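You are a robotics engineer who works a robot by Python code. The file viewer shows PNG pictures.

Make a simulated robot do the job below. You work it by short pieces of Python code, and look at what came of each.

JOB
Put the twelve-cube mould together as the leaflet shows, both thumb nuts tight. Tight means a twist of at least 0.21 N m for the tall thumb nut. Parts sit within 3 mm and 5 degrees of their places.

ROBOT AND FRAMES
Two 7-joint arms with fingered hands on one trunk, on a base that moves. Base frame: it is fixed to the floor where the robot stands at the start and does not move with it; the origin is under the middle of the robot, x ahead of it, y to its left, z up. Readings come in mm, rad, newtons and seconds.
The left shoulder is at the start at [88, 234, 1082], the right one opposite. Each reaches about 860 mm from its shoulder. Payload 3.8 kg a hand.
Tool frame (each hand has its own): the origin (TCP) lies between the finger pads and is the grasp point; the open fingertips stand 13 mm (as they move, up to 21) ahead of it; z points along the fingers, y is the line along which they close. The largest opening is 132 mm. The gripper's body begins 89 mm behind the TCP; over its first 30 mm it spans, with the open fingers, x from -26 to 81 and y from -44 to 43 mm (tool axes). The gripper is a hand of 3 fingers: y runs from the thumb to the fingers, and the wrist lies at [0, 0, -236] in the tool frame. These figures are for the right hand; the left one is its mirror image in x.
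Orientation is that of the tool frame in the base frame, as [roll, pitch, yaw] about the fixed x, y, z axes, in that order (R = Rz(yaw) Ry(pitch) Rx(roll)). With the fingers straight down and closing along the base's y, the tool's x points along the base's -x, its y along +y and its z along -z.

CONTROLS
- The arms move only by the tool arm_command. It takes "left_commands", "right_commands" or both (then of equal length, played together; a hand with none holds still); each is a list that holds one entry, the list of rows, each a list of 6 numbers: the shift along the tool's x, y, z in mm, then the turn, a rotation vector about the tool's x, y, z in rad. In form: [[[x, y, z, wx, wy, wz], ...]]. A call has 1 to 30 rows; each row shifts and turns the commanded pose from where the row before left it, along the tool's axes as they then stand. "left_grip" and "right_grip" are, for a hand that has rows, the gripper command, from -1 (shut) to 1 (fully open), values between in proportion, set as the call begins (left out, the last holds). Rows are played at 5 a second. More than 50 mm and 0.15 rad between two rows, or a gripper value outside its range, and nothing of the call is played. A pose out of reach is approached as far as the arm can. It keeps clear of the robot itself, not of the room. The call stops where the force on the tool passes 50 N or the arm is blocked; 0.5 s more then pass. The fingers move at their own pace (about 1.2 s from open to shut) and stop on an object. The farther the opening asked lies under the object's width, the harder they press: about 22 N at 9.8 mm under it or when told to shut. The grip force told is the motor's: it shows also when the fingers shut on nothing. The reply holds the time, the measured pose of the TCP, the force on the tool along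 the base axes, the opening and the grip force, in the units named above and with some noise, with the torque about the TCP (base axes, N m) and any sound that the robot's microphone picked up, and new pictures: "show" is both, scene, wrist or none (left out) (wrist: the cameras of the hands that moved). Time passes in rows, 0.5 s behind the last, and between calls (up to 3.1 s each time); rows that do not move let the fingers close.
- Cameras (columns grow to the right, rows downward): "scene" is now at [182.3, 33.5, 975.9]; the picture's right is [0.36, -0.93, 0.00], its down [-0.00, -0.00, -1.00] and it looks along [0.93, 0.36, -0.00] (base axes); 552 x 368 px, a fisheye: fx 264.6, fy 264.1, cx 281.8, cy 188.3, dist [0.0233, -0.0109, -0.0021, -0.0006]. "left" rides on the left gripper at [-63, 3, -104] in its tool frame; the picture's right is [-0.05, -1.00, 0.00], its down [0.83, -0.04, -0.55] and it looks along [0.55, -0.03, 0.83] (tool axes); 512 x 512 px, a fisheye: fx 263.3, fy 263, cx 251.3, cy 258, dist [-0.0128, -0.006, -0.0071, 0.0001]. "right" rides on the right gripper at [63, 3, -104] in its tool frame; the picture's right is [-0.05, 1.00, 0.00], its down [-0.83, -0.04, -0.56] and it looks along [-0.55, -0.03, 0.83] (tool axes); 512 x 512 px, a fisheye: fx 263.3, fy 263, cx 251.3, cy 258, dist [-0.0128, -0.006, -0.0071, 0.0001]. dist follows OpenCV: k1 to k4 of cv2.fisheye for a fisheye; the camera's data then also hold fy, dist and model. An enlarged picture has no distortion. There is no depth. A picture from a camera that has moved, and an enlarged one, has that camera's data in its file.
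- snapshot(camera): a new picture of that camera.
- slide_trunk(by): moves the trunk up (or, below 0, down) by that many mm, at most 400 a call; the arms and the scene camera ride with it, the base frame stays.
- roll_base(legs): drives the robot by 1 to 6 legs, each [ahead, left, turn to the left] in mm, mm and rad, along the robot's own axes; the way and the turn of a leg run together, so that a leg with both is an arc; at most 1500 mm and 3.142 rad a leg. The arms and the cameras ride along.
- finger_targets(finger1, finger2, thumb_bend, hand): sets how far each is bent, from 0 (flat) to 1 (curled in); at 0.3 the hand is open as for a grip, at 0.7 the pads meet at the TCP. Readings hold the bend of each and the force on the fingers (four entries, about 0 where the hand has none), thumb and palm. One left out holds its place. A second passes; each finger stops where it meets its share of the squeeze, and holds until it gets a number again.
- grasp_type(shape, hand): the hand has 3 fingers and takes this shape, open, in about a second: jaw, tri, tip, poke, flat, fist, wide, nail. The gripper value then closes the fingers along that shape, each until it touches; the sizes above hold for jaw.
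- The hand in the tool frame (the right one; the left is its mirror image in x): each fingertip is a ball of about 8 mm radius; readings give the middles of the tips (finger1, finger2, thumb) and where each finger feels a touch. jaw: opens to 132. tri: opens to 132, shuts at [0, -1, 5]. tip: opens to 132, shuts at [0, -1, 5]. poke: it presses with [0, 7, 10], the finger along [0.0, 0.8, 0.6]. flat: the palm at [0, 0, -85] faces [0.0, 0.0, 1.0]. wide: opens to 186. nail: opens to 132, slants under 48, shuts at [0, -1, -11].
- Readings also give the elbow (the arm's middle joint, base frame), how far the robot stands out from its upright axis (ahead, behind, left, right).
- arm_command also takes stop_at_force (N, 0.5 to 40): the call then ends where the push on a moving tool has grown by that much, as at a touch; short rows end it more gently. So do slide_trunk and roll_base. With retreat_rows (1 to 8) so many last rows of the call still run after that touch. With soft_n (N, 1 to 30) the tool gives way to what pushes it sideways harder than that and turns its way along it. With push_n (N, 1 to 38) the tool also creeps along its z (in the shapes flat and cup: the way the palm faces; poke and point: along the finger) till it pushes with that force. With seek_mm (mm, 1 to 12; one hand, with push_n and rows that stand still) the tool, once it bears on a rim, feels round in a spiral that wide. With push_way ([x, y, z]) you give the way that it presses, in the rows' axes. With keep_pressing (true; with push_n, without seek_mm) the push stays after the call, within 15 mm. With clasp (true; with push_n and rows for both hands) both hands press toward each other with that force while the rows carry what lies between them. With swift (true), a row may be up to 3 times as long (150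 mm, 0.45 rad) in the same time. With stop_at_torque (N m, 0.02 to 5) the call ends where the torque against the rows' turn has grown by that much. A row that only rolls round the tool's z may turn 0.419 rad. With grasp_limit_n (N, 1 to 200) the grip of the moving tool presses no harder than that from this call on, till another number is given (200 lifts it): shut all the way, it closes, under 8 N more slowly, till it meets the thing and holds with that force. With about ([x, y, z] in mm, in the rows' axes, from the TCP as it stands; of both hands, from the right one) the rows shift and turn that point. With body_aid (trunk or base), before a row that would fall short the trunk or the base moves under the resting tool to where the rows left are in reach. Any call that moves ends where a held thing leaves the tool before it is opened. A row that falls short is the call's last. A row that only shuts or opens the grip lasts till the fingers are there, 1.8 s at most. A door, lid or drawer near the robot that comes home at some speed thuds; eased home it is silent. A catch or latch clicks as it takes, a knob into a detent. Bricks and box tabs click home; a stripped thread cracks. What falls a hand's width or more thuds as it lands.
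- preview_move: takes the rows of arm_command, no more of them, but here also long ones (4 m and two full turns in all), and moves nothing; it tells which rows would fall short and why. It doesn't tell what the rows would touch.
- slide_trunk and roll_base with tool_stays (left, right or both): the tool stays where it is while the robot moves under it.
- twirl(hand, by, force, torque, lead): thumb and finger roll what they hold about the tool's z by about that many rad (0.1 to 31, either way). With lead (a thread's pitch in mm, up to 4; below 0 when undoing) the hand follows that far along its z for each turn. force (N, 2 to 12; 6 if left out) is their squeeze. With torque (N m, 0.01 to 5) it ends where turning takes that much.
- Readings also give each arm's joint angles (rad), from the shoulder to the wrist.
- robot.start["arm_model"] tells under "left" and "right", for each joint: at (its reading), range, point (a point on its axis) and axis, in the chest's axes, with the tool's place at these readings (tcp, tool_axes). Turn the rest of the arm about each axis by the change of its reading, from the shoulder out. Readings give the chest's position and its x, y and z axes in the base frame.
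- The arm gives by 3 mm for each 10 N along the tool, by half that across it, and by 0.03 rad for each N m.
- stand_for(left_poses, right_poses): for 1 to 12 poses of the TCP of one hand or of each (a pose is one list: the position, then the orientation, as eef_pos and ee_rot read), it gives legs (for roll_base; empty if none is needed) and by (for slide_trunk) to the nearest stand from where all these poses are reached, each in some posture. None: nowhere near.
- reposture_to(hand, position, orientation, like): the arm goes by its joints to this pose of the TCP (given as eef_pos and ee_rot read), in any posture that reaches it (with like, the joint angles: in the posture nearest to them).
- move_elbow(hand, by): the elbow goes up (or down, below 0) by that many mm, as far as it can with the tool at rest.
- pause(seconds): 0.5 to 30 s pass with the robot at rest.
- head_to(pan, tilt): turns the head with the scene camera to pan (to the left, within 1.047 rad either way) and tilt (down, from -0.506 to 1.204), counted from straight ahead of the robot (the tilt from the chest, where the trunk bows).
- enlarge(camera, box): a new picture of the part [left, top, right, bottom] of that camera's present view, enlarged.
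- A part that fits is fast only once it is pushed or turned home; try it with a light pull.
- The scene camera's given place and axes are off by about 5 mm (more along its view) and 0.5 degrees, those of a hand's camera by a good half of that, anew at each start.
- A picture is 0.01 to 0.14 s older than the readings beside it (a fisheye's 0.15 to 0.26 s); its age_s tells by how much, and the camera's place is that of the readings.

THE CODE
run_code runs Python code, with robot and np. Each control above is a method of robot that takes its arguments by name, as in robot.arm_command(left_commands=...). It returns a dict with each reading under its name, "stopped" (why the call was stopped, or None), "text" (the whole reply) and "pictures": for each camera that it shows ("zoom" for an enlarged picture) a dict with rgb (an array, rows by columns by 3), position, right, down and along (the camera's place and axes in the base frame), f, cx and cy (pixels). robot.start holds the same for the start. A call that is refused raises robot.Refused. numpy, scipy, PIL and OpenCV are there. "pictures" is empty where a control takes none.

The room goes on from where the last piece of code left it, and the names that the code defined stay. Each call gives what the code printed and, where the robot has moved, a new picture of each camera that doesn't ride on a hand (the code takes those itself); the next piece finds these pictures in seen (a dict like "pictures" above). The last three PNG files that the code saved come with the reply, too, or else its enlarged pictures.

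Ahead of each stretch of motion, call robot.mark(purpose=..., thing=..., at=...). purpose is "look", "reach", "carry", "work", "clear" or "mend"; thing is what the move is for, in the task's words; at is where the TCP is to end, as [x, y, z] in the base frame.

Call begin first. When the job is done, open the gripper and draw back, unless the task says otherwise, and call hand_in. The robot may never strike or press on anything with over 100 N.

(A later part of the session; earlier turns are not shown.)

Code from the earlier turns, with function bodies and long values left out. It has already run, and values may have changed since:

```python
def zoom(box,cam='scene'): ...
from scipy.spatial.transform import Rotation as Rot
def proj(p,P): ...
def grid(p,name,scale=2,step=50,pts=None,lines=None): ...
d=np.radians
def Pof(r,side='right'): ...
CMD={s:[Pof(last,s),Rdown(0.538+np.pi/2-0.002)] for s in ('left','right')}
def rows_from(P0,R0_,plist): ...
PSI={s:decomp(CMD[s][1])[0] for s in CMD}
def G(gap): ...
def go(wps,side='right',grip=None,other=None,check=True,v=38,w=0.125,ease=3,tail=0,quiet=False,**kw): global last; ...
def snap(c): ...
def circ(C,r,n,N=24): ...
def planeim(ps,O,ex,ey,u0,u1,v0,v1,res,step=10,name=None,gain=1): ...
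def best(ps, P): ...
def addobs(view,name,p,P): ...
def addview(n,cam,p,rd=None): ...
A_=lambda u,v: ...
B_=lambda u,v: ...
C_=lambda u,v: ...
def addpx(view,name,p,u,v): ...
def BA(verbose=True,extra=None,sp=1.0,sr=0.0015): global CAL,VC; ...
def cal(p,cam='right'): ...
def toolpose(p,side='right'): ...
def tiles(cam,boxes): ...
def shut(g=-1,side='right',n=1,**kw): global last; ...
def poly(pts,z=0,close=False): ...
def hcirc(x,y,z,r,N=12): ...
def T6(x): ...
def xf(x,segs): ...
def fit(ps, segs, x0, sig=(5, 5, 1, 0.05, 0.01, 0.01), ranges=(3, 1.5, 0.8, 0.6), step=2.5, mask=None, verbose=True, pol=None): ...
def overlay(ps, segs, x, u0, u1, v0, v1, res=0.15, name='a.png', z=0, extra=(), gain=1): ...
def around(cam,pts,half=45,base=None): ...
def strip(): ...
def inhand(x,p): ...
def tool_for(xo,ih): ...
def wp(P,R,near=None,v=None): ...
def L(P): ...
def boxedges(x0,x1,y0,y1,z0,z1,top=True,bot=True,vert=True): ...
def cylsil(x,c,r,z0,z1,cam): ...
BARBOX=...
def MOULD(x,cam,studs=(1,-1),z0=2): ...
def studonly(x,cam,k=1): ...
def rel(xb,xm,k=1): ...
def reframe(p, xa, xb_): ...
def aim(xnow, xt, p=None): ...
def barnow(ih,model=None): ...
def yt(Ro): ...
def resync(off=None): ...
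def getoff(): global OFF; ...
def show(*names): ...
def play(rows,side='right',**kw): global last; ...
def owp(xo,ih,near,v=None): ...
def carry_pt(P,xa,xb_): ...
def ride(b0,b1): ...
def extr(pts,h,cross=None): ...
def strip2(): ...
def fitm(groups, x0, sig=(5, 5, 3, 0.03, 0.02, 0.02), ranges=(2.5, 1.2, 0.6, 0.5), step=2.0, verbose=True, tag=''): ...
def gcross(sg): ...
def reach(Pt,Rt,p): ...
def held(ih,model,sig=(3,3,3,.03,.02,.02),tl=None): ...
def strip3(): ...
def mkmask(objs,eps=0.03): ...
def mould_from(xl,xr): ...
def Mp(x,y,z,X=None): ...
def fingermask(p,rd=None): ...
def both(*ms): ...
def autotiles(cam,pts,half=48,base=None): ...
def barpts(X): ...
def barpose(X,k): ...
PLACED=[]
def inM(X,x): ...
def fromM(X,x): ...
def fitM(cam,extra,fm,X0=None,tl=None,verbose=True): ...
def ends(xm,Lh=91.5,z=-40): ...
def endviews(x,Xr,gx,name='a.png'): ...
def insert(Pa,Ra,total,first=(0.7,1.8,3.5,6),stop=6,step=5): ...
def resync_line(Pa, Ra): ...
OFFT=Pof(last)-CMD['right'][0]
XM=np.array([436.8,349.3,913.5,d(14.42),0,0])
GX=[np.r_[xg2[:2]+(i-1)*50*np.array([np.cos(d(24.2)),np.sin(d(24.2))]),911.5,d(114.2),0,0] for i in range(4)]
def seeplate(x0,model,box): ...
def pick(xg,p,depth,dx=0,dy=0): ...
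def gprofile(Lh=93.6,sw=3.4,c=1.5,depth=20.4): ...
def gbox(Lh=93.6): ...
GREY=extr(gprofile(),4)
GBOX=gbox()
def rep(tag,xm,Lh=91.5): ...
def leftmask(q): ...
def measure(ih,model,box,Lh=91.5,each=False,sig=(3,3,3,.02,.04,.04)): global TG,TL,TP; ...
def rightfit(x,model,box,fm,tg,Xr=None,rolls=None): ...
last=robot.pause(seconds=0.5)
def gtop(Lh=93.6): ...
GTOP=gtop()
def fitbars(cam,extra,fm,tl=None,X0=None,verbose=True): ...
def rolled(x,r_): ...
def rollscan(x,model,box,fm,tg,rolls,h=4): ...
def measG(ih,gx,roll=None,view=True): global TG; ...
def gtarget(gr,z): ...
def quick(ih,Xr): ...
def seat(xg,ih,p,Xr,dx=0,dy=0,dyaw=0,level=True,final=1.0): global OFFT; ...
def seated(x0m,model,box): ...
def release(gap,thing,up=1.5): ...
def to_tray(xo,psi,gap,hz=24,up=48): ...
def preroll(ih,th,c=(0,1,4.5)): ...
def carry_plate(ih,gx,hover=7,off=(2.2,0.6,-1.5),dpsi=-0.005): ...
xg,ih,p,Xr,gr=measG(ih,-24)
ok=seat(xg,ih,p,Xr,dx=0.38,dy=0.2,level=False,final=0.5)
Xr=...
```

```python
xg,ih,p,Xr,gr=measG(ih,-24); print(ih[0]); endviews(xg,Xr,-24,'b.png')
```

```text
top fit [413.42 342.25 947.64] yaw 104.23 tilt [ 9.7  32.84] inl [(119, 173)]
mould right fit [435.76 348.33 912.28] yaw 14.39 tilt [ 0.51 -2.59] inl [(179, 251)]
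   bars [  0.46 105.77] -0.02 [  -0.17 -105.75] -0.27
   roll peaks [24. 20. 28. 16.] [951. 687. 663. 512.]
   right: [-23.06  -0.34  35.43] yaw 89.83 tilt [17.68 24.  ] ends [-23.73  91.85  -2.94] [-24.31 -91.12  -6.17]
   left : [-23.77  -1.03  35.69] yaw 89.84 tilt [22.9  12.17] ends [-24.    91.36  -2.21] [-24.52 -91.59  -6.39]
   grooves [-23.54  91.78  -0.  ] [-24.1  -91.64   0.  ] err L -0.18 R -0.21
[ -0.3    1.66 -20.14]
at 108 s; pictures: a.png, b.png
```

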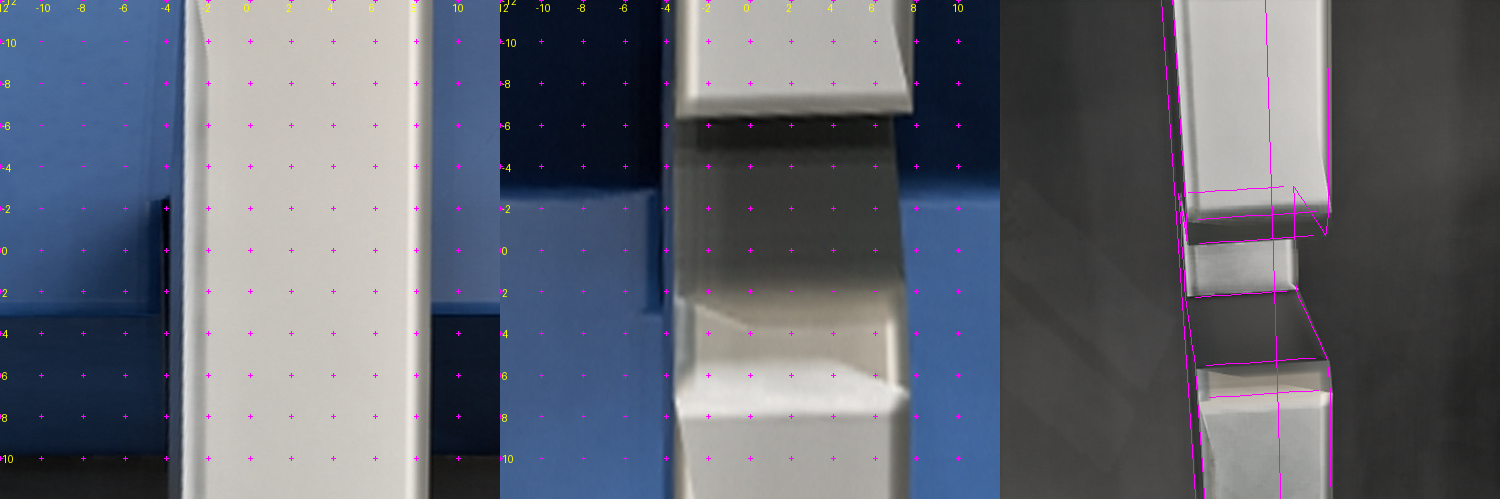

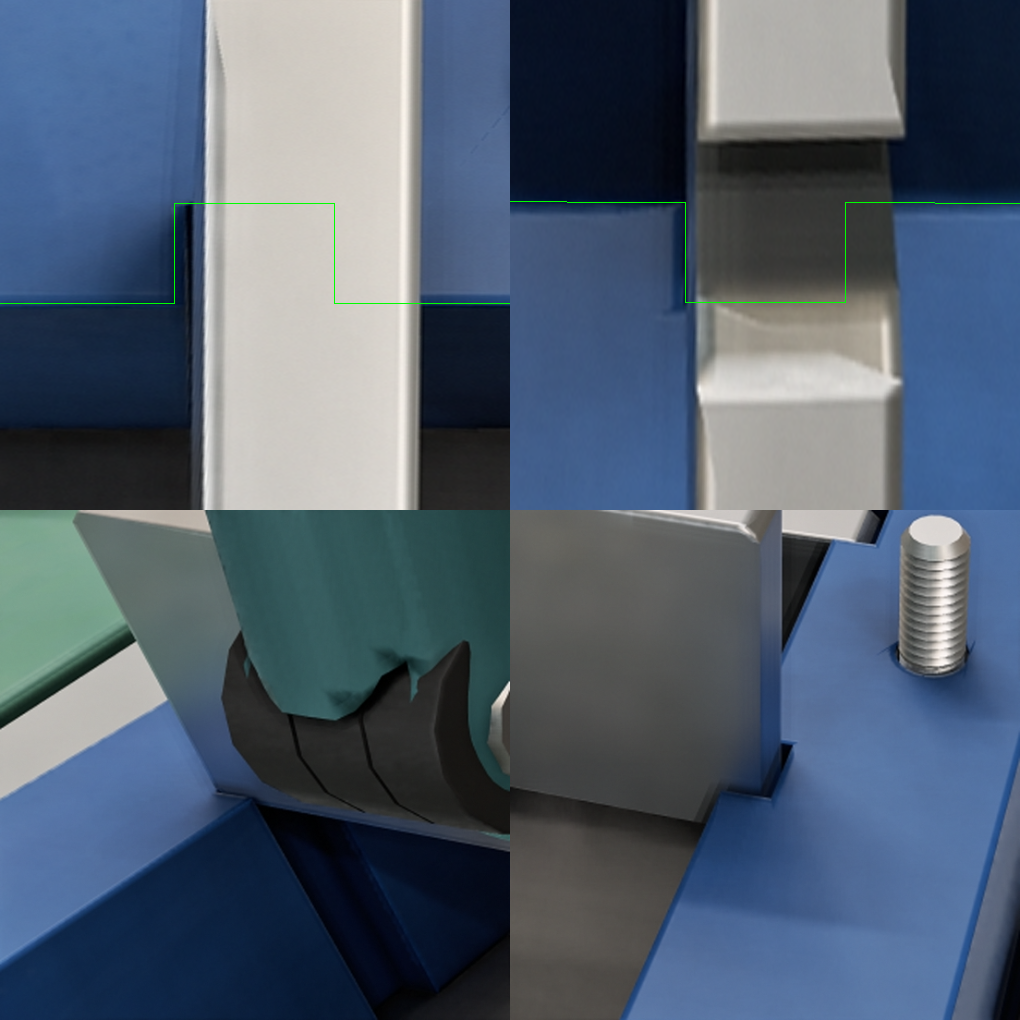

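```python
def finish(xg,p,Xr,gx,pitch=0.002,over=1.2):
    xm=inM(Xr,xg); global OFFT
    Pa,Ra=aim(xg,fromM(Xr,[xm[0],0,xm[2]-4,xm[3],pitch,xm[5]]),p); getoff(); OFFT=Pof(last)-CMD['right'][0]
    tot=xm[2]-4+over; zs=list(np.arange(5,tot-3,5))+[tot-2,tot]
    r=play(rows_from(*CMD['right'],[(Pa,Ra)]+[(Pa-[0,0,z],Ra) for z in zs]),stop_at_force=7)
    if r['stopped']: resync_line(Pa,Ra)
finish(xg,p,Xr,-24)
Xr=seated([-24,0,0,d(90)],GTOP,GBOX)
```

```text
right t 109.3 stop stopped in row 5 (right hand): the force on the tool changed by as much as was asked; the commanded pose now lies on the row's line, as far along as the tool got P [411.8 342.3 915.6] dP [ 0.73  0.03 23.03] psi 14.24 tilt [ -6.74 -42.56] F [-0.7, 0.0, -3.7] T [0.06, 0.01, -0.01] gap 3.4 gf 22.1
   ff [10.3, 8.6, 0.0, 0.0, 19.1, 0.0] tips [[12.0, 10.3, 4.7], [-11.7, 10.1, 5.9], [-0.3, -8.7, 4.9]] q [1.653, 0.325, -1.34, 1.6, 1.475, -1.532, 1.894] trunk [-477.0, 5.0]
   > right_touch: [[11.0, 4.0, 5.1], [-12.3, 5.0, 4.9], [0.2, -2.8, 4.0]]
   > right joints allow a turn about the tool's z of: [1.047, -4.887]
   > stopped in row 5 (right hand): the force on the tool changed by as much as was asked; the commanded pose now lies on the row's line, as far along as the tool got
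   seated: [-24.27  -0.5    9.42] yaw 90.10 tilt [ 8.04 -4.17] ends [-24.27  91.32 -29.85] [-23.94 -91.67 -31.32]
at 109 s; pictures: scene, a.png
```

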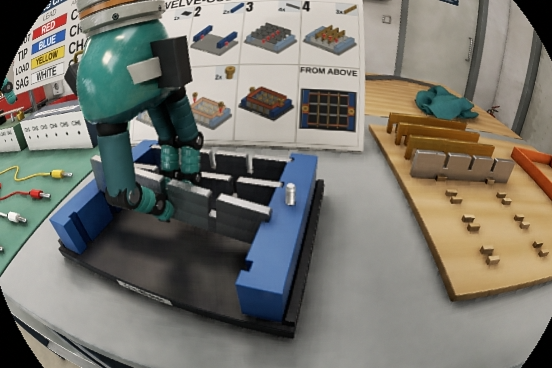

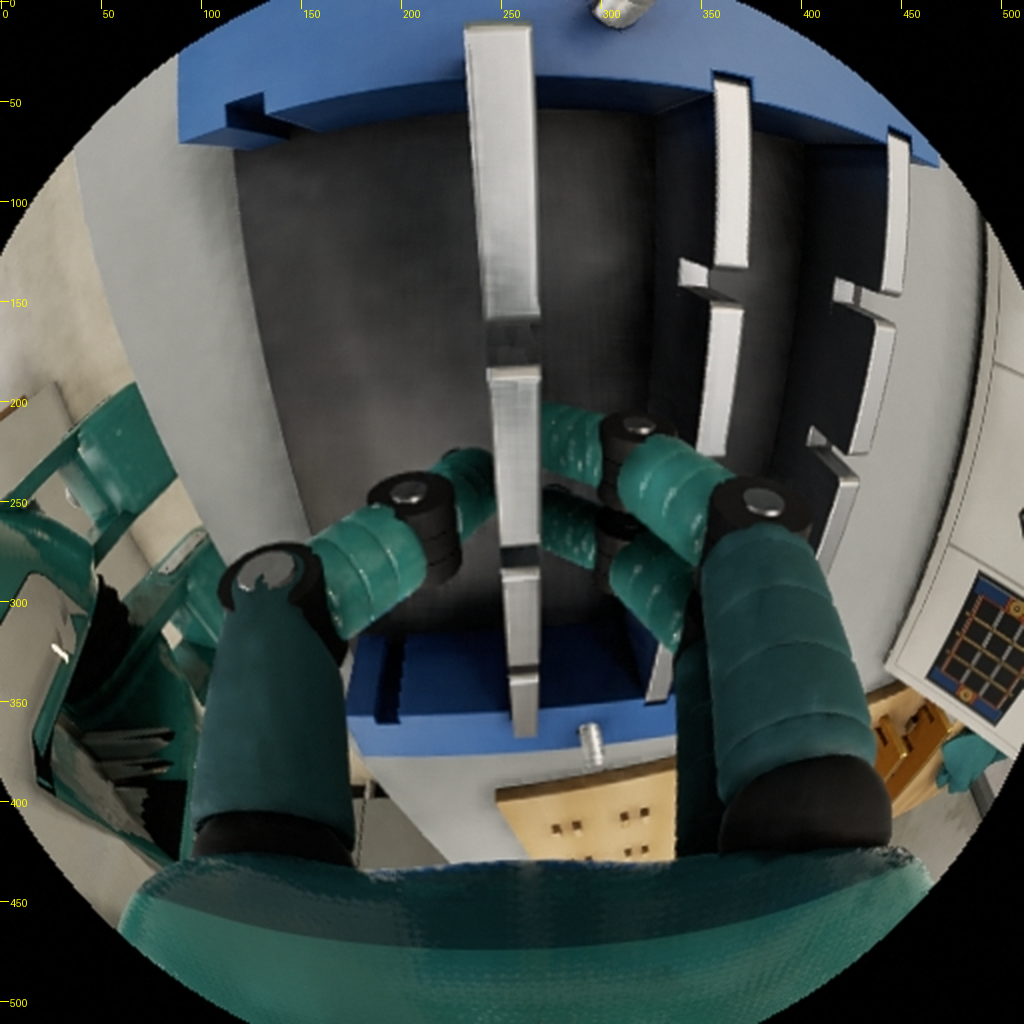

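```python
p=snap('right'); P,R=toolpose(p); fm=fingermask(p); TG=strip3(); bestx=None
for th in (0.08,0.11,0.14,0.17):
    Ry=Rot.from_rotvec([0,th,0]).as_matrix(); c=np.array([0,1,4.5]); i2=(c+Ry@(ih[0]-c),Ry@ih[1])
    x=fitm([(TG,GTOP,fm)],np.r_[P+R@i2[0],yt(R@i2[1])],sig=(4,4,3,.02,.05,.05),ranges=(5,3,1.5,.8),tag=str(th))
    if th==0.11: bestx=x
Xr,bs,trb=fitbars('right',[(bestx,GBOX)],fm); rep('now',inM(Xr,bestx))
tl=tiles('left',[[225,300,310,385]]); grid(tl[0],'a.png')
b=cal(snap('scene'),'scene'); u,v=proj(b,Mp(-24,92,0,Xr)); grid(cal(zoom([u-25,v-35,u+35,v+25]),'scene'),'b.png')
grid(zoom([215,0,285,70],'right'),'c.png')
```

```text
0.08 fit [414.7  339.89 937.04] yaw 104.54 tilt [93.15 59.86] inl [(110, 173)]
0.11 fit [414.7  339.89 937.04] yaw 104.55 tilt [93.14 60.03] inl [(110, 173)]
0.14 fit [414.94 339.14 935.77] yaw 104.57 tilt [149.4   51.33] inl [(125, 173)]
0.17 fit [414.94 339.14 935.77] yaw 104.57 tilt [149.41  51.6 ] inl [(126, 173)]
mould right fit [437.09 349.68 914.  ] yaw 14.40 tilt [-3.27 -0.92] inl [(181, 250)]
   bars [  0.03 105.77] -0.08 [  -0.18 -106.  ] 0.05
   now: [-24.12  -4.    23.03] yaw 90.16 tilt [108.3   34.99] ends [-25.59  91.29  -6.81] [-25.44 -90.64 -26.61]
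at 109 s; pictures: a.png, b.png, c.png
```

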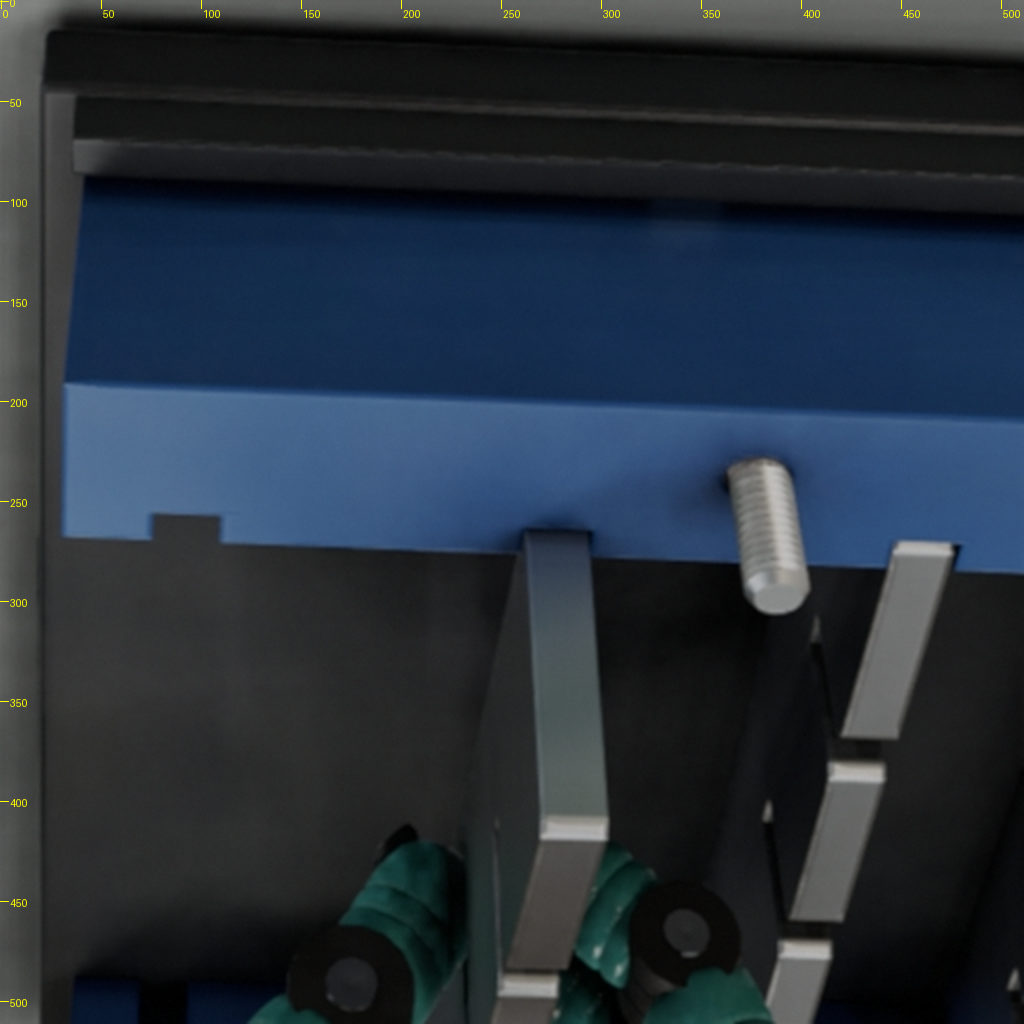

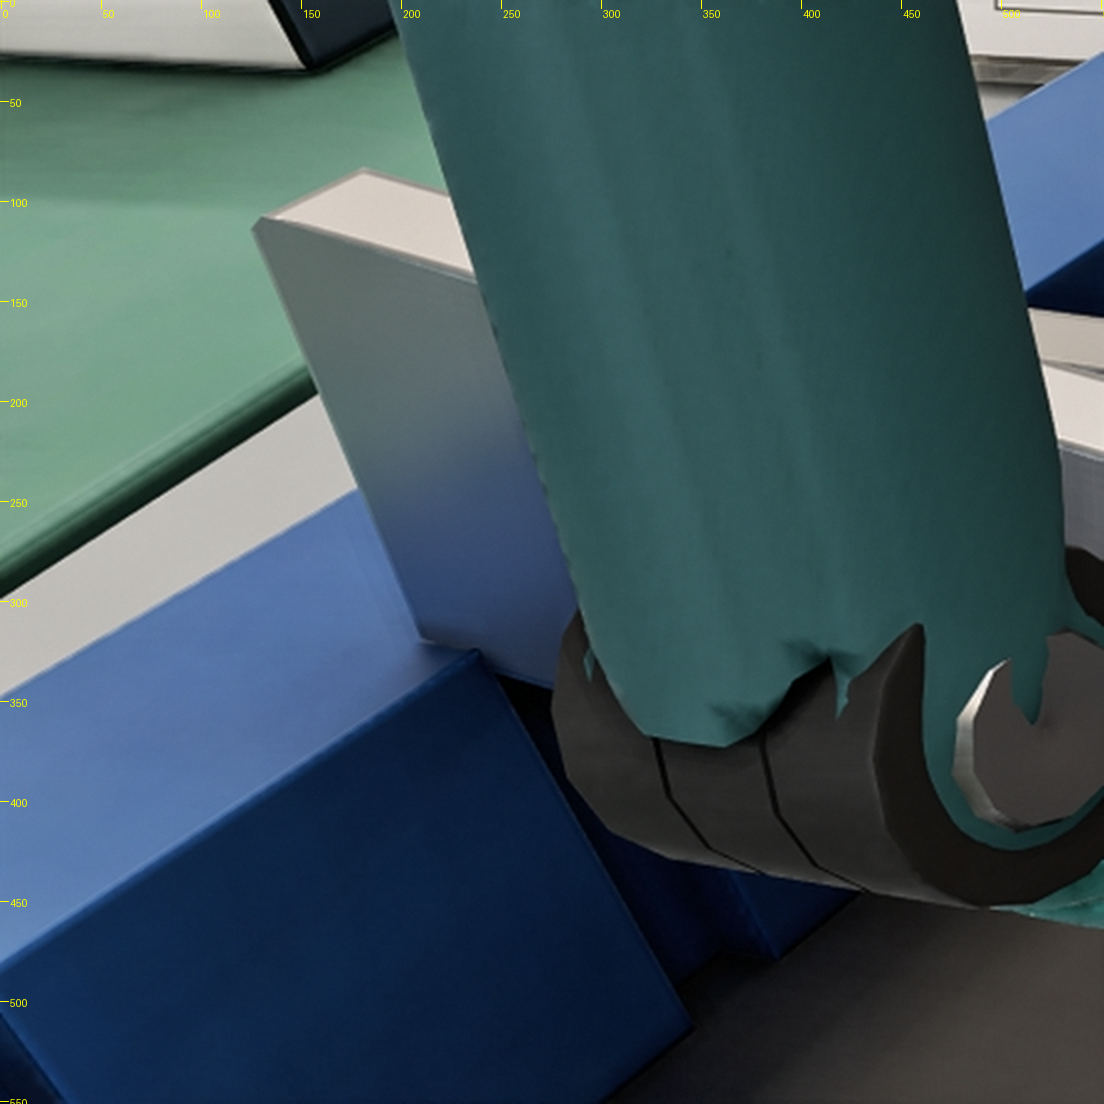

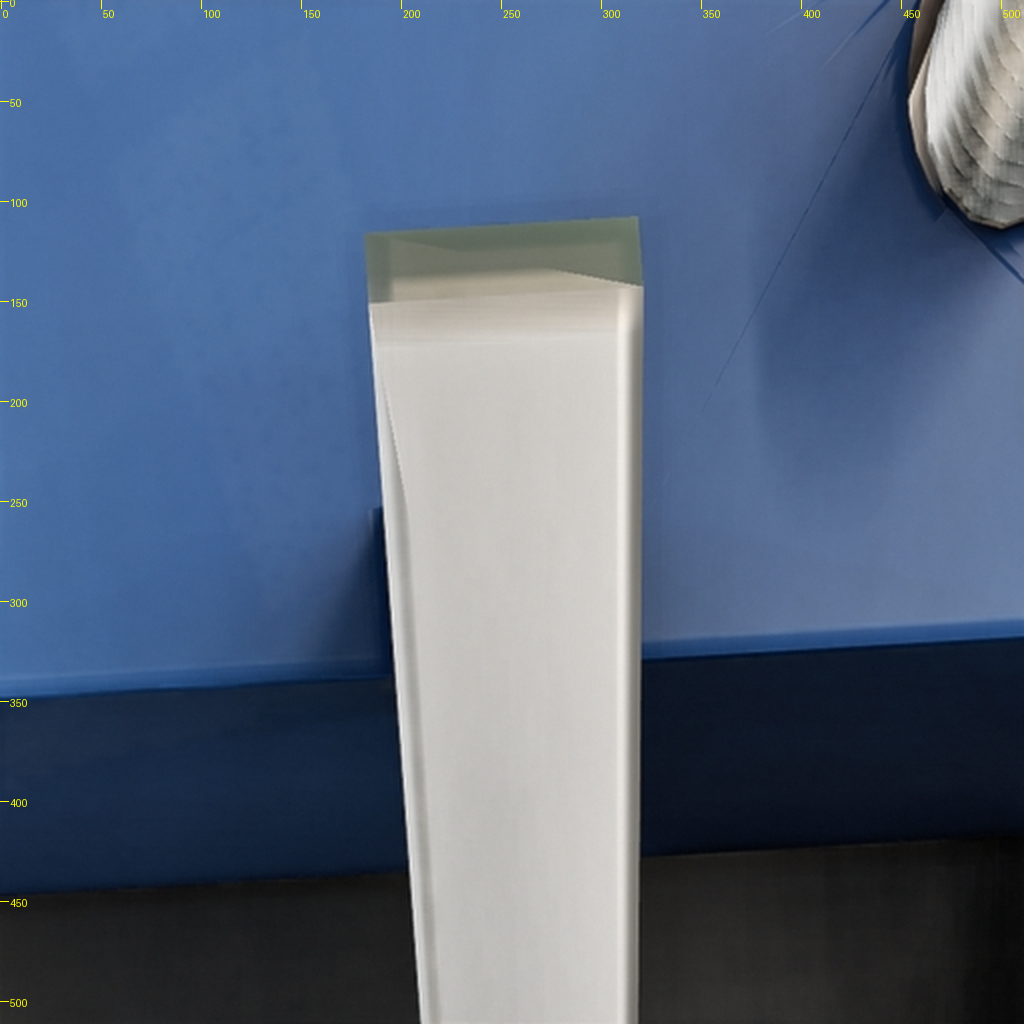

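```python
Ry=Rot.from_rotvec([0,0.15,0]).as_matrix(); c=np.array([0,1,4.5]); i2=(c+Ry@(ih[0]-c),Ry@ih[1])
xg=fitm([(TG,GTOP,fm)],np.r_[P+R@i2[0],yt(R@i2[1])],sig=(4,4,3,.02,.05,.05),ranges=(5,3,1.5,.8)); ih=inhand(xg,p); xm=inM(Xr,xg); rep('now',xm)
def about_mid(xm,dpitch,dy=0,dz=0):
    t,R=T6(xm); c=t+R@[0,0,-20]; Rn=Rot.from_rotvec([dpitch,0,0]).as_matrix()@R; return np.r_[c+[0,dy,dz]-Rn@[0,0,-20],yt(Rn)]
W_=[wp(*aim(xg,fromM(Xr,about_mid(xm,-s*0.115,dy=-0.3*s,dz=0)),p)) for s in (0.5,1)]
r=go(W_,v=3,w=0.025,ease=1,tail=1)
def look(ih,ths=(0,)):
    global TG
    p=snap('right'); P,R=toolpose(p); fm=fingermask(p); TG=strip3(); xs=[]
    for th in ths:
        Ry=Rot.from_rotvec([0,th,0]).as_matrix(); c=np.array([0,1,4.5]); i2=(c+Ry@(ih[0]-c),Ry@ih[1])
        xs.append(fitm([(TG,GTOP,fm)],np.r_[P+R@i2[0],yt(R@i2[1])],sig=(4,4,3,.02,.05,.05),ranges=(5,3,1.5,.8),tag=str(th)))
    Xr,bs,trb=fitbars('right',[(xs[0],GBOX)],fm)
    for x in xs: rep('now',inM(Xr,x))
    return xs,p,Xr
xs,p,Xr=look(ih,(0,-0.04,0.04)); grid(p,'a.png')
```

```text
fit [414.94 339.14 935.76] yaw 104.57 tilt [149.45  51.25] inl [(126, 173)]
   now: [-24.07  -4.77  21.75] yaw 90.18 tilt [160.2   12.51] ends [-24.76  91.94  -3.13] [-24.38 -88.72 -32.33]
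rows 7
right t 110.8 stop None P [411.8 343.6 916.3] dP [ 0.63  1.69 -0.93] psi 14.20 tilt [-117.38  -70.3 ] F [-0.3, 3.6, -4.0] T [0.17, 0.04, 0.0] gap 3.3 gf 21.7
   ff [10.6, 8.8, 0.0, 0.0, 18.5, 0.0] tips [[12.0, 9.1, 5.4], [-11.7, 10.1, 5.9], [0.5, -10.3, 4.8]] q [1.689, 0.25, -1.36, 1.478, 1.529, -1.62, 1.854] trunk [-477.0, 5.0]
   > right_touch: [[11.4, 4.0, 4.3], [-12.2, 4.1, 5.2], [0.2, -3.4, 3.9]]
   > right joints allow a turn about the tool's z of: [1.222, -4.712]
0 fit [414.68 339.28 936.2 ] yaw 104.25 tilt [109.65  47.2 ] inl [(128, 173)]
-0.04 fit [414.67 339.28 937.69] yaw 104.25 tilt [79.39 51.4 ] inl [(98, 173)]
0.04 fit [414.68 339.27 936.2 ] yaw 104.25 tilt [109.71  47.21] inl [(128, 173)]
mould right fit [436.77 349.68 913.96] yaw 14.24 tilt [-3.9   3.48] inl [(151, 258)]
   bars [  0.01 105.78] -0.05 [   0.   -105.86] -0.12
   now: [-24.06  -4.71  22.12] yaw 90.03 tilt [120.51  14.44] ends [-24.61  90.94  -6.58] [-24.67 -90.74 -28.59]
   now: [-24.08  -4.71  23.61] yaw 90.02 tilt [92.37 25.94] ends [-25.04  90.09  -7.77] [-25.18 -92.13 -24.65]
   now: [-24.06  -4.72  22.13] yaw 90.03 tilt [120.57  14.43] ends [-24.6   90.92  -6.57] [-24.67 -90.75 -28.59]
at 111 s; pictures: scene, a.png
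```

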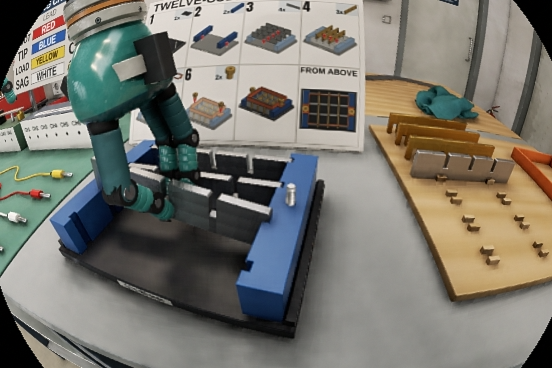

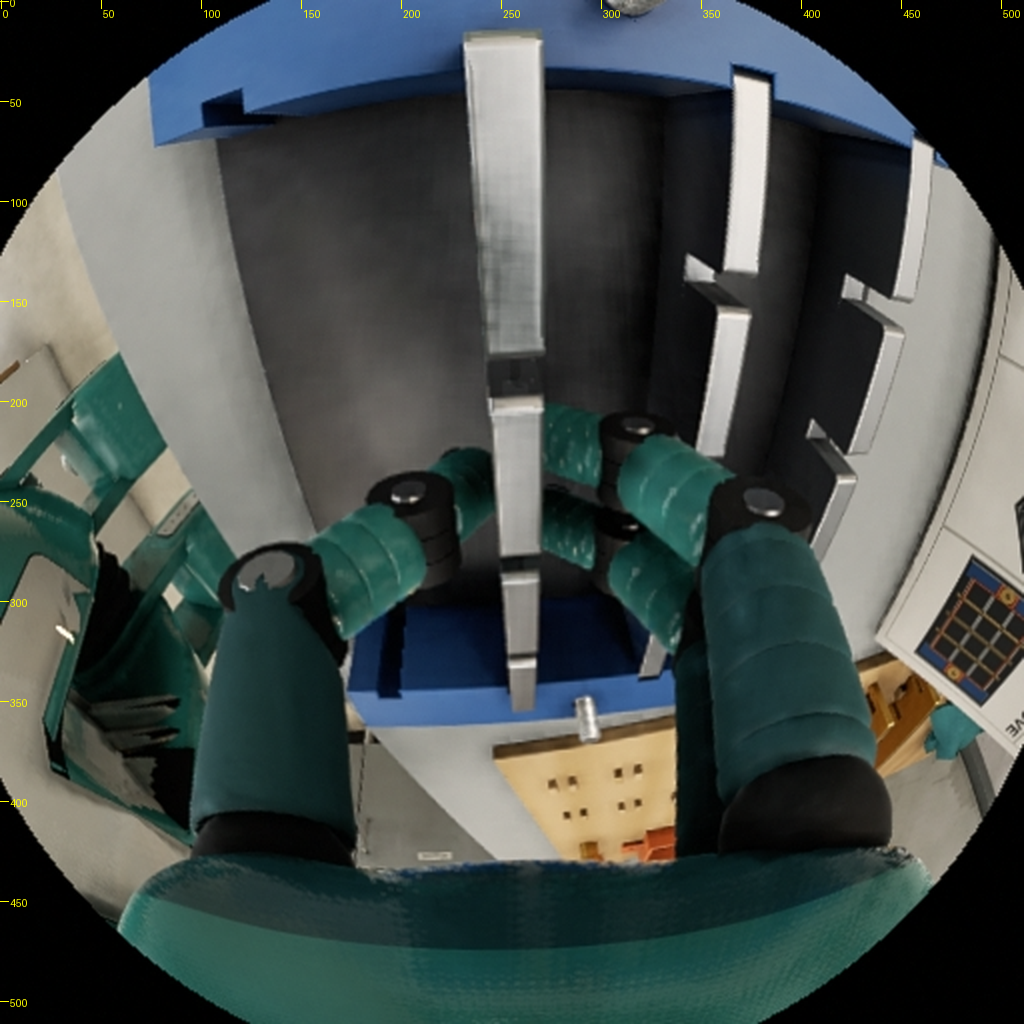

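```python
fm=fingermask(p); x=xs[0]
Xs,bsS,_=fitbars('scene',[(x,GBOX)],fm); t,R_=T6(x)
tp=[reframe(q,Xs,Xr) for q in autotiles('scene',[t+R_@[s,0,-20] for s in (-70,70,0,-90,90)],40)]
def mk(x): return both(mkmask([(x,GBOX),(barpose(Xr,1),BARBOX),(barpose(Xr,-1),BARBOX)]+[(fromM(Xr,y),b) for y,b in PLACED]),fm)
x3=fitm([(tp,GREY,mk(x))],x,sig=(.5,.5,3,.003,.05,.05),ranges=(4,3,2,1.2,.8)); rep('scene',inM(Xr,x3))
x3=fitm([(tp,GREY,mk(x3)),(TG,GTOP,fm)],x3,sig=(2,2,3,.01,.05,.05),ranges=(2,1.2,.8)); rep('joint',inM(Xr,x3))
t,R=T6(Xr); im=planeim(tp+[reframe(cal(snap('scene'),'scene'),Xs,Xr)][:0],Mp(-28,0,0,Xr),-R[:,1],-R[:,2],-110,110,-45,45,0.15,name='a.png',step=5)
b=cal(snap('scene'),'scene'); u,v=proj(b,Mp(-24,-92,0,Xr)); grid(reframe(cal(zoom([u-30,v-30,u+30,v+30]),'scene'),Xs,Xr),'b.png',lines=xf(x3,GREY))
```

```text
mould scene fit [435.85 348.93 915.58] yaw 14.48 tilt [3.2  0.81] inl [(215, 260)]
   bars [  0.45 105.83] -0.12 [  -0.06 -105.76] -0.21
 fit [414.94 341.05 936.83] yaw 104.12 tilt [148.64  53.69] inl [(246, 317)]
   scene: [-23.38  -3.06  22.76] yaw 89.90 tilt [159.51  11.14] ends [-23.58  93.63  -2.2 ] [-24.07 -87.04 -31.26]
 fit [414.37 340.65 937.27] yaw 104.24 tilt [152.24  47.56] inl [(181, 312), (129, 173)]
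   joint: [-24.03  -3.31  23.19] yaw 90.02 tilt [161.47   4.34] ends [-24.2   93.43  -1.58] [-24.2  -87.19 -31.  ]
at 111 s; pictures: a.png, b.png
```

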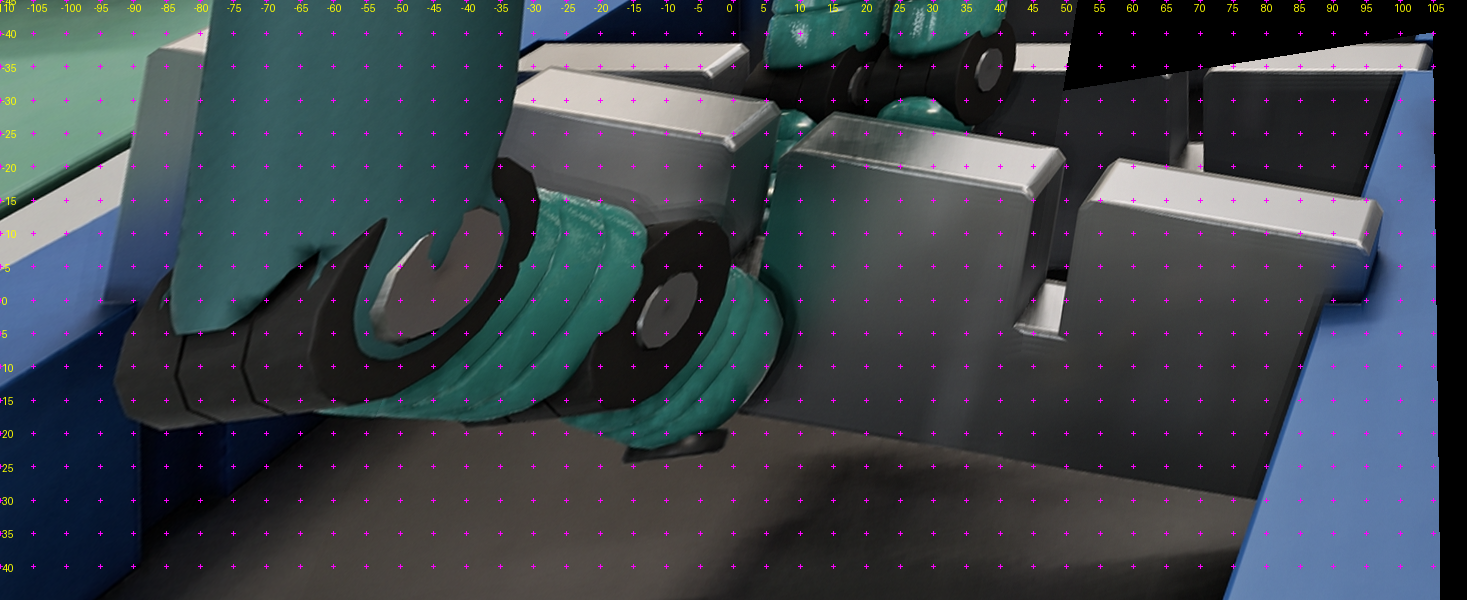

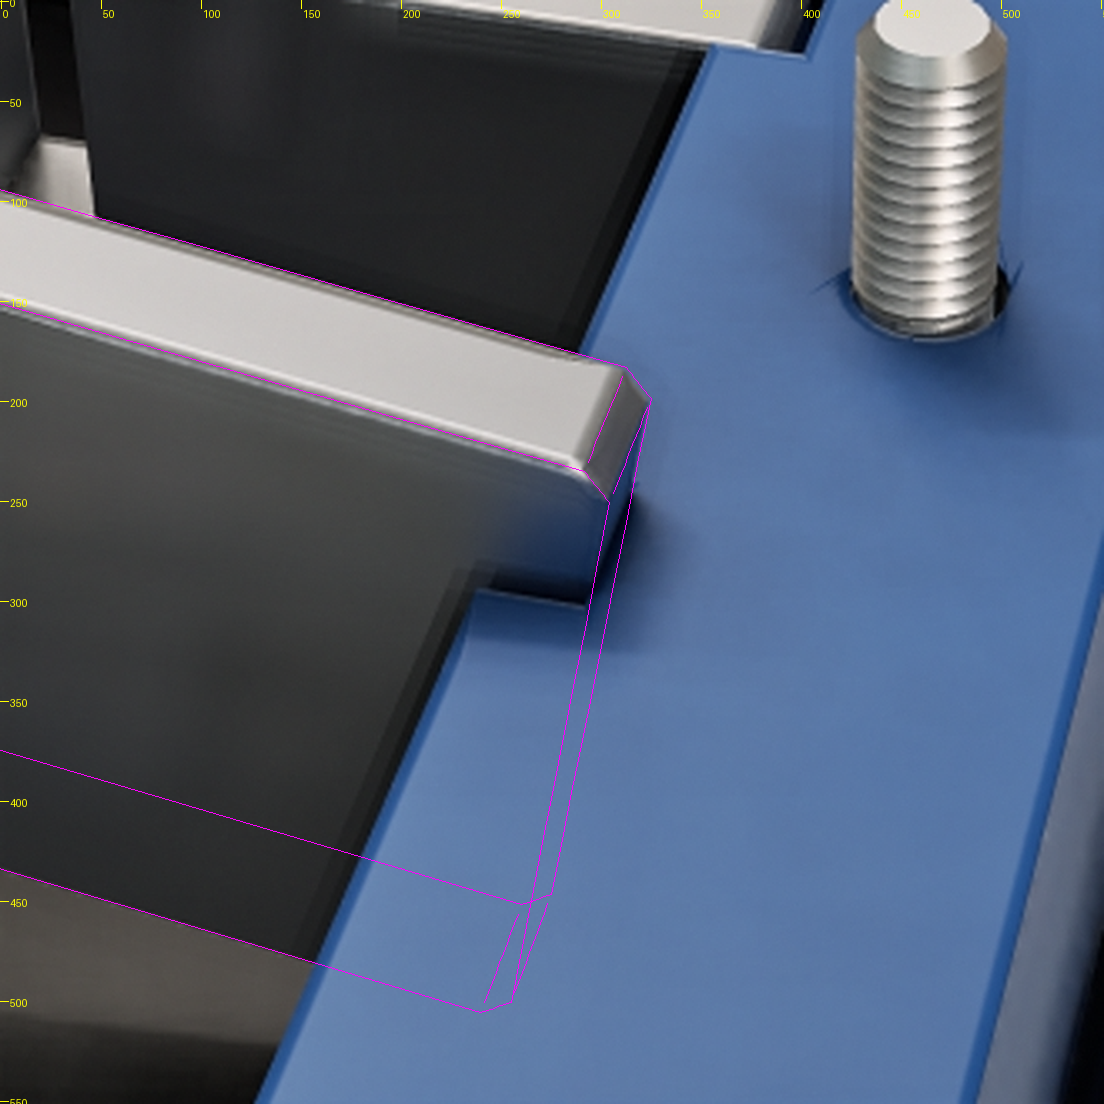

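```python
def joint(x,tag='joint',sig=(2,2,3,.01,.05,.05),gx=None):
    global TG
    p=snap('right'); fm=fingermask(p); TG=strip3()
    Xr,bs,_=fitbars('right',[(x,GBOX)],fm,verbose=False); Xs,bsS,_=fitbars('scene',[(x,GBOX)],fm,verbose=False); t,R_=T6(x)
    tp=[reframe(q,Xs,Xr) for q in autotiles('scene',[t+R_@[s,0,-20] for s in (-70,70,0,-90,90)],40)]
    def mk(x): return both(mkmask([(x,GBOX),(barpose(Xr,1),BARBOX),(barpose(Xr,-1),BARBOX)]+[(fromM(Xr,y),b) for y,b in PLACED]),fm)
    x=fitm([(tp,GREY,mk(x)),(TG,GTOP,fm)],x,sig=sig,ranges=(6,4,2.5,1.5),verbose=False)
    x=fitm([(tp,GREY,mk(x)),(TG,GTOP,fm)],x,sig=sig,ranges=(2,1.2,.8)); rep(tag,inM(Xr,x))
    print('   bars y',bs[0][1].round(2),bs[1][1].round(2))
    t,R=T6(Xr); planeim(tp,Mp(inM(Xr,x)[0]-4,0,0,Xr),-R[:,1],-R[:,2],-110,110,-55,45,0.15,name='a.png',step=5)
    return x,inhand(x,p),p,Xr
xg=x3; xm=inM(Xr,xg)
def about(xm,c,dpitch,dy=0,dz=0):
    t,R=T6(xm); C=t+R@np.array(c,float); Rn=Rot.from_rotvec([dpitch,0,0]).as_matrix()@R; return np.r_[C+[0,dy,dz]-Rn@np.array(c,float),yt(Rn)]
xp=about(xm,(93,0,-39),-0.10,dy=-0.2); xh=about(xp,(0,0,-25),0.035)
r=go([wp(*aim(xg,fromM(Xr,xh),p))],v=2.5,w=0.02,ease=1,tail=1)
xg,ih,p,Xr=joint(fromM(Xr,xp))
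```

```text
rows 6
right t 112.2 stop None P [413.9 343.8 923. ] dP [ 2.79  1.5  -3.66] psi 14.32 tilt [-189.03  -84.46] F [-0.3, -0.5, -4.0] T [-0.02, 0.01, 0.05] gap 3.3 gf 21.9
   ff [9.0, 10.2, 0.0, 0.1, 19.2, 0.0] tips [[12.0, 9.1, 5.4], [-12.2, 8.5, 4.8], [0.5, -10.3, 4.8]] q [1.719, 0.206, -1.361, 1.4, 1.569, -1.684, 1.824] trunk [-477.0, 5.0]
   > right_touch: [[12.0, 3.7, 4.3], [-12.3, 4.3, 4.3], [0.8, -3.6, 3.7]]
   > right joints allow a turn about the tool's z of: [1.222, -4.712]
 fit [413.97 343.   945.75] yaw 104.22 tilt [ 6.32 -0.93] inl [(201, 318), (104, 173)]
   joint: [-24.58  -0.88  30.98] yaw 89.87 tilt [ 8.63 -7.3 ] ends [-24.09  90.96  -8.22] [-24.49 -92.03  -9.8 ]
   bars y 105.76 -105.75
at 112 s; pictures: scene, a.png
```

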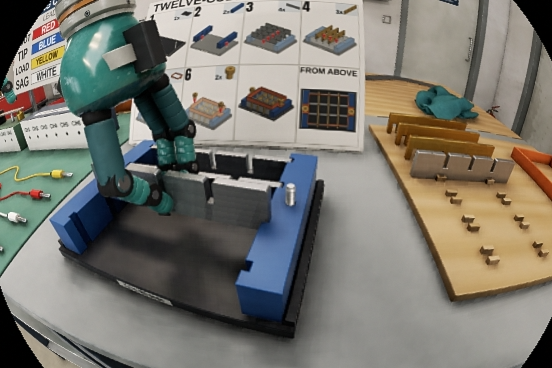

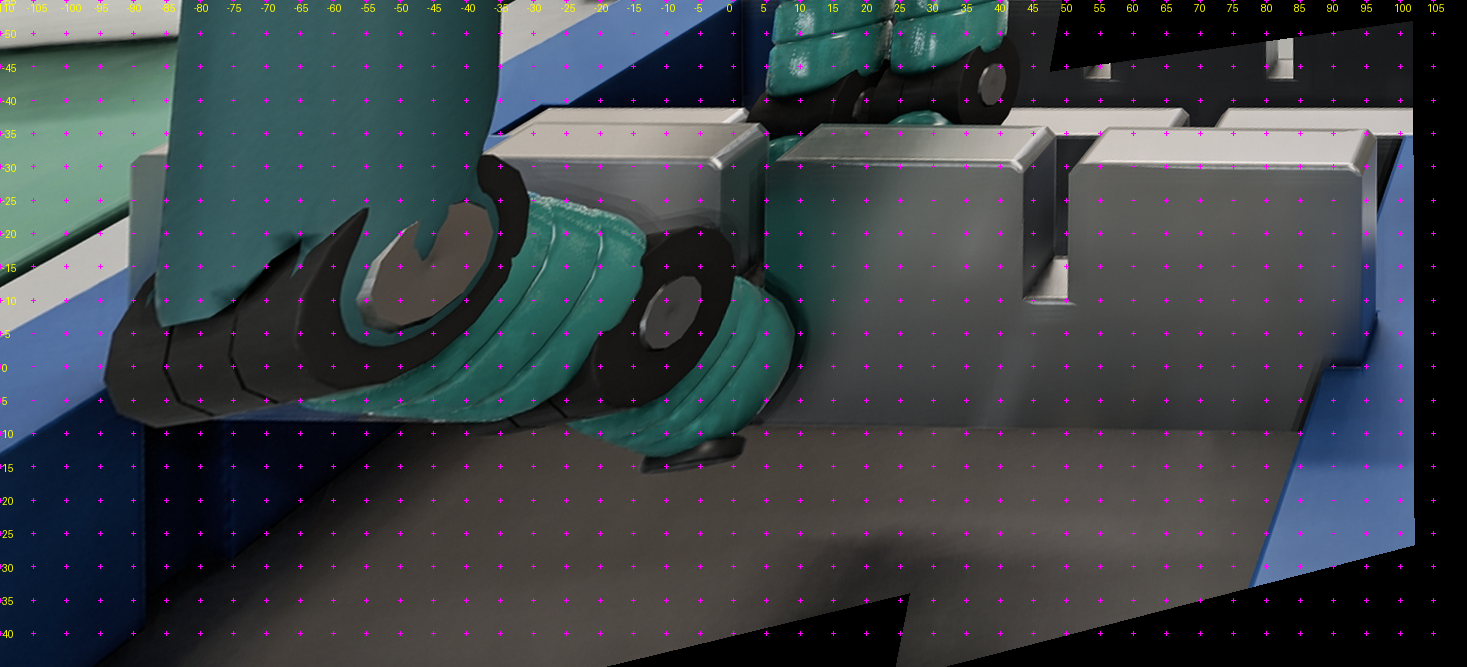

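```python
def finish(xg,p,Xr,dy=0,dx=0,over=1.0):
    xm=inM(Xr,xg); global OFFT; t,R=T6(Xr)
    Pa=CMD['right'][0]+R@[dx,dy,-2.5]; Ra=CMD['right'][1]; getoff(); OFFT=Pof(last)-CMD['right'][0]
    tot=xm[2]-2.5+over; zs=list(np.arange(4,tot-3,4.5))+[tot-2,tot]
    r=play(rows_from(*CMD['right'],[(Pa,Ra)]+[(Pa-[0,0,z],Ra) for z in zs]),stop_at_force=5)
    if r['stopped']: resync_line(Pa,Ra)
finish(xg,p,Xr,dy=0.45,dx=0.1)
xg,ih,p,Xr=joint(fromM(Xr,[-24,0,0,d(90)])); grid(p,'b.png')
```

```text
right t 114.1 stop None P [412.6 344.6 892.4] dP [ 1.52  1.85 -2.27] psi 14.43 tilt [-186.92  -84.34] F [-0.9, -0.5, -4.0] T [0.02, 0.01, -0.02] gap 3.3 gf 21.8
   ff [8.9, 10.7, 0.1, 0.0, 19.6, 0.0] tips [[12.0, 9.1, 5.4], [-12.2, 8.5, 4.8], [0.5, -10.3, 4.8]] q [1.672, 0.182, -1.398, 1.377, 1.524, -1.646, 1.815] trunk [-477.0, 5.0]
   > right_touch: [[11.6, 4.3, 4.8], [-12.0, 3.9, 4.7], [-0.3, -4.4, 4.1]]
   > right joints allow a turn about the tool's z of: [1.222, -4.712]
 fit [414.27 343.8  915.09] yaw 104.17 tilt [-16.69   6.21] inl [(196, 302), (117, 173)]
   joint: [-24.04   0.44   3.28] yaw 89.79 tilt [-13.43   6.85] ends [-23.98  91.4  -37.95] [-24.66 -91.59 -35.49]
   bars y 105.76 -105.96
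at 114 s; pictures: scene, a.png, b.png
```

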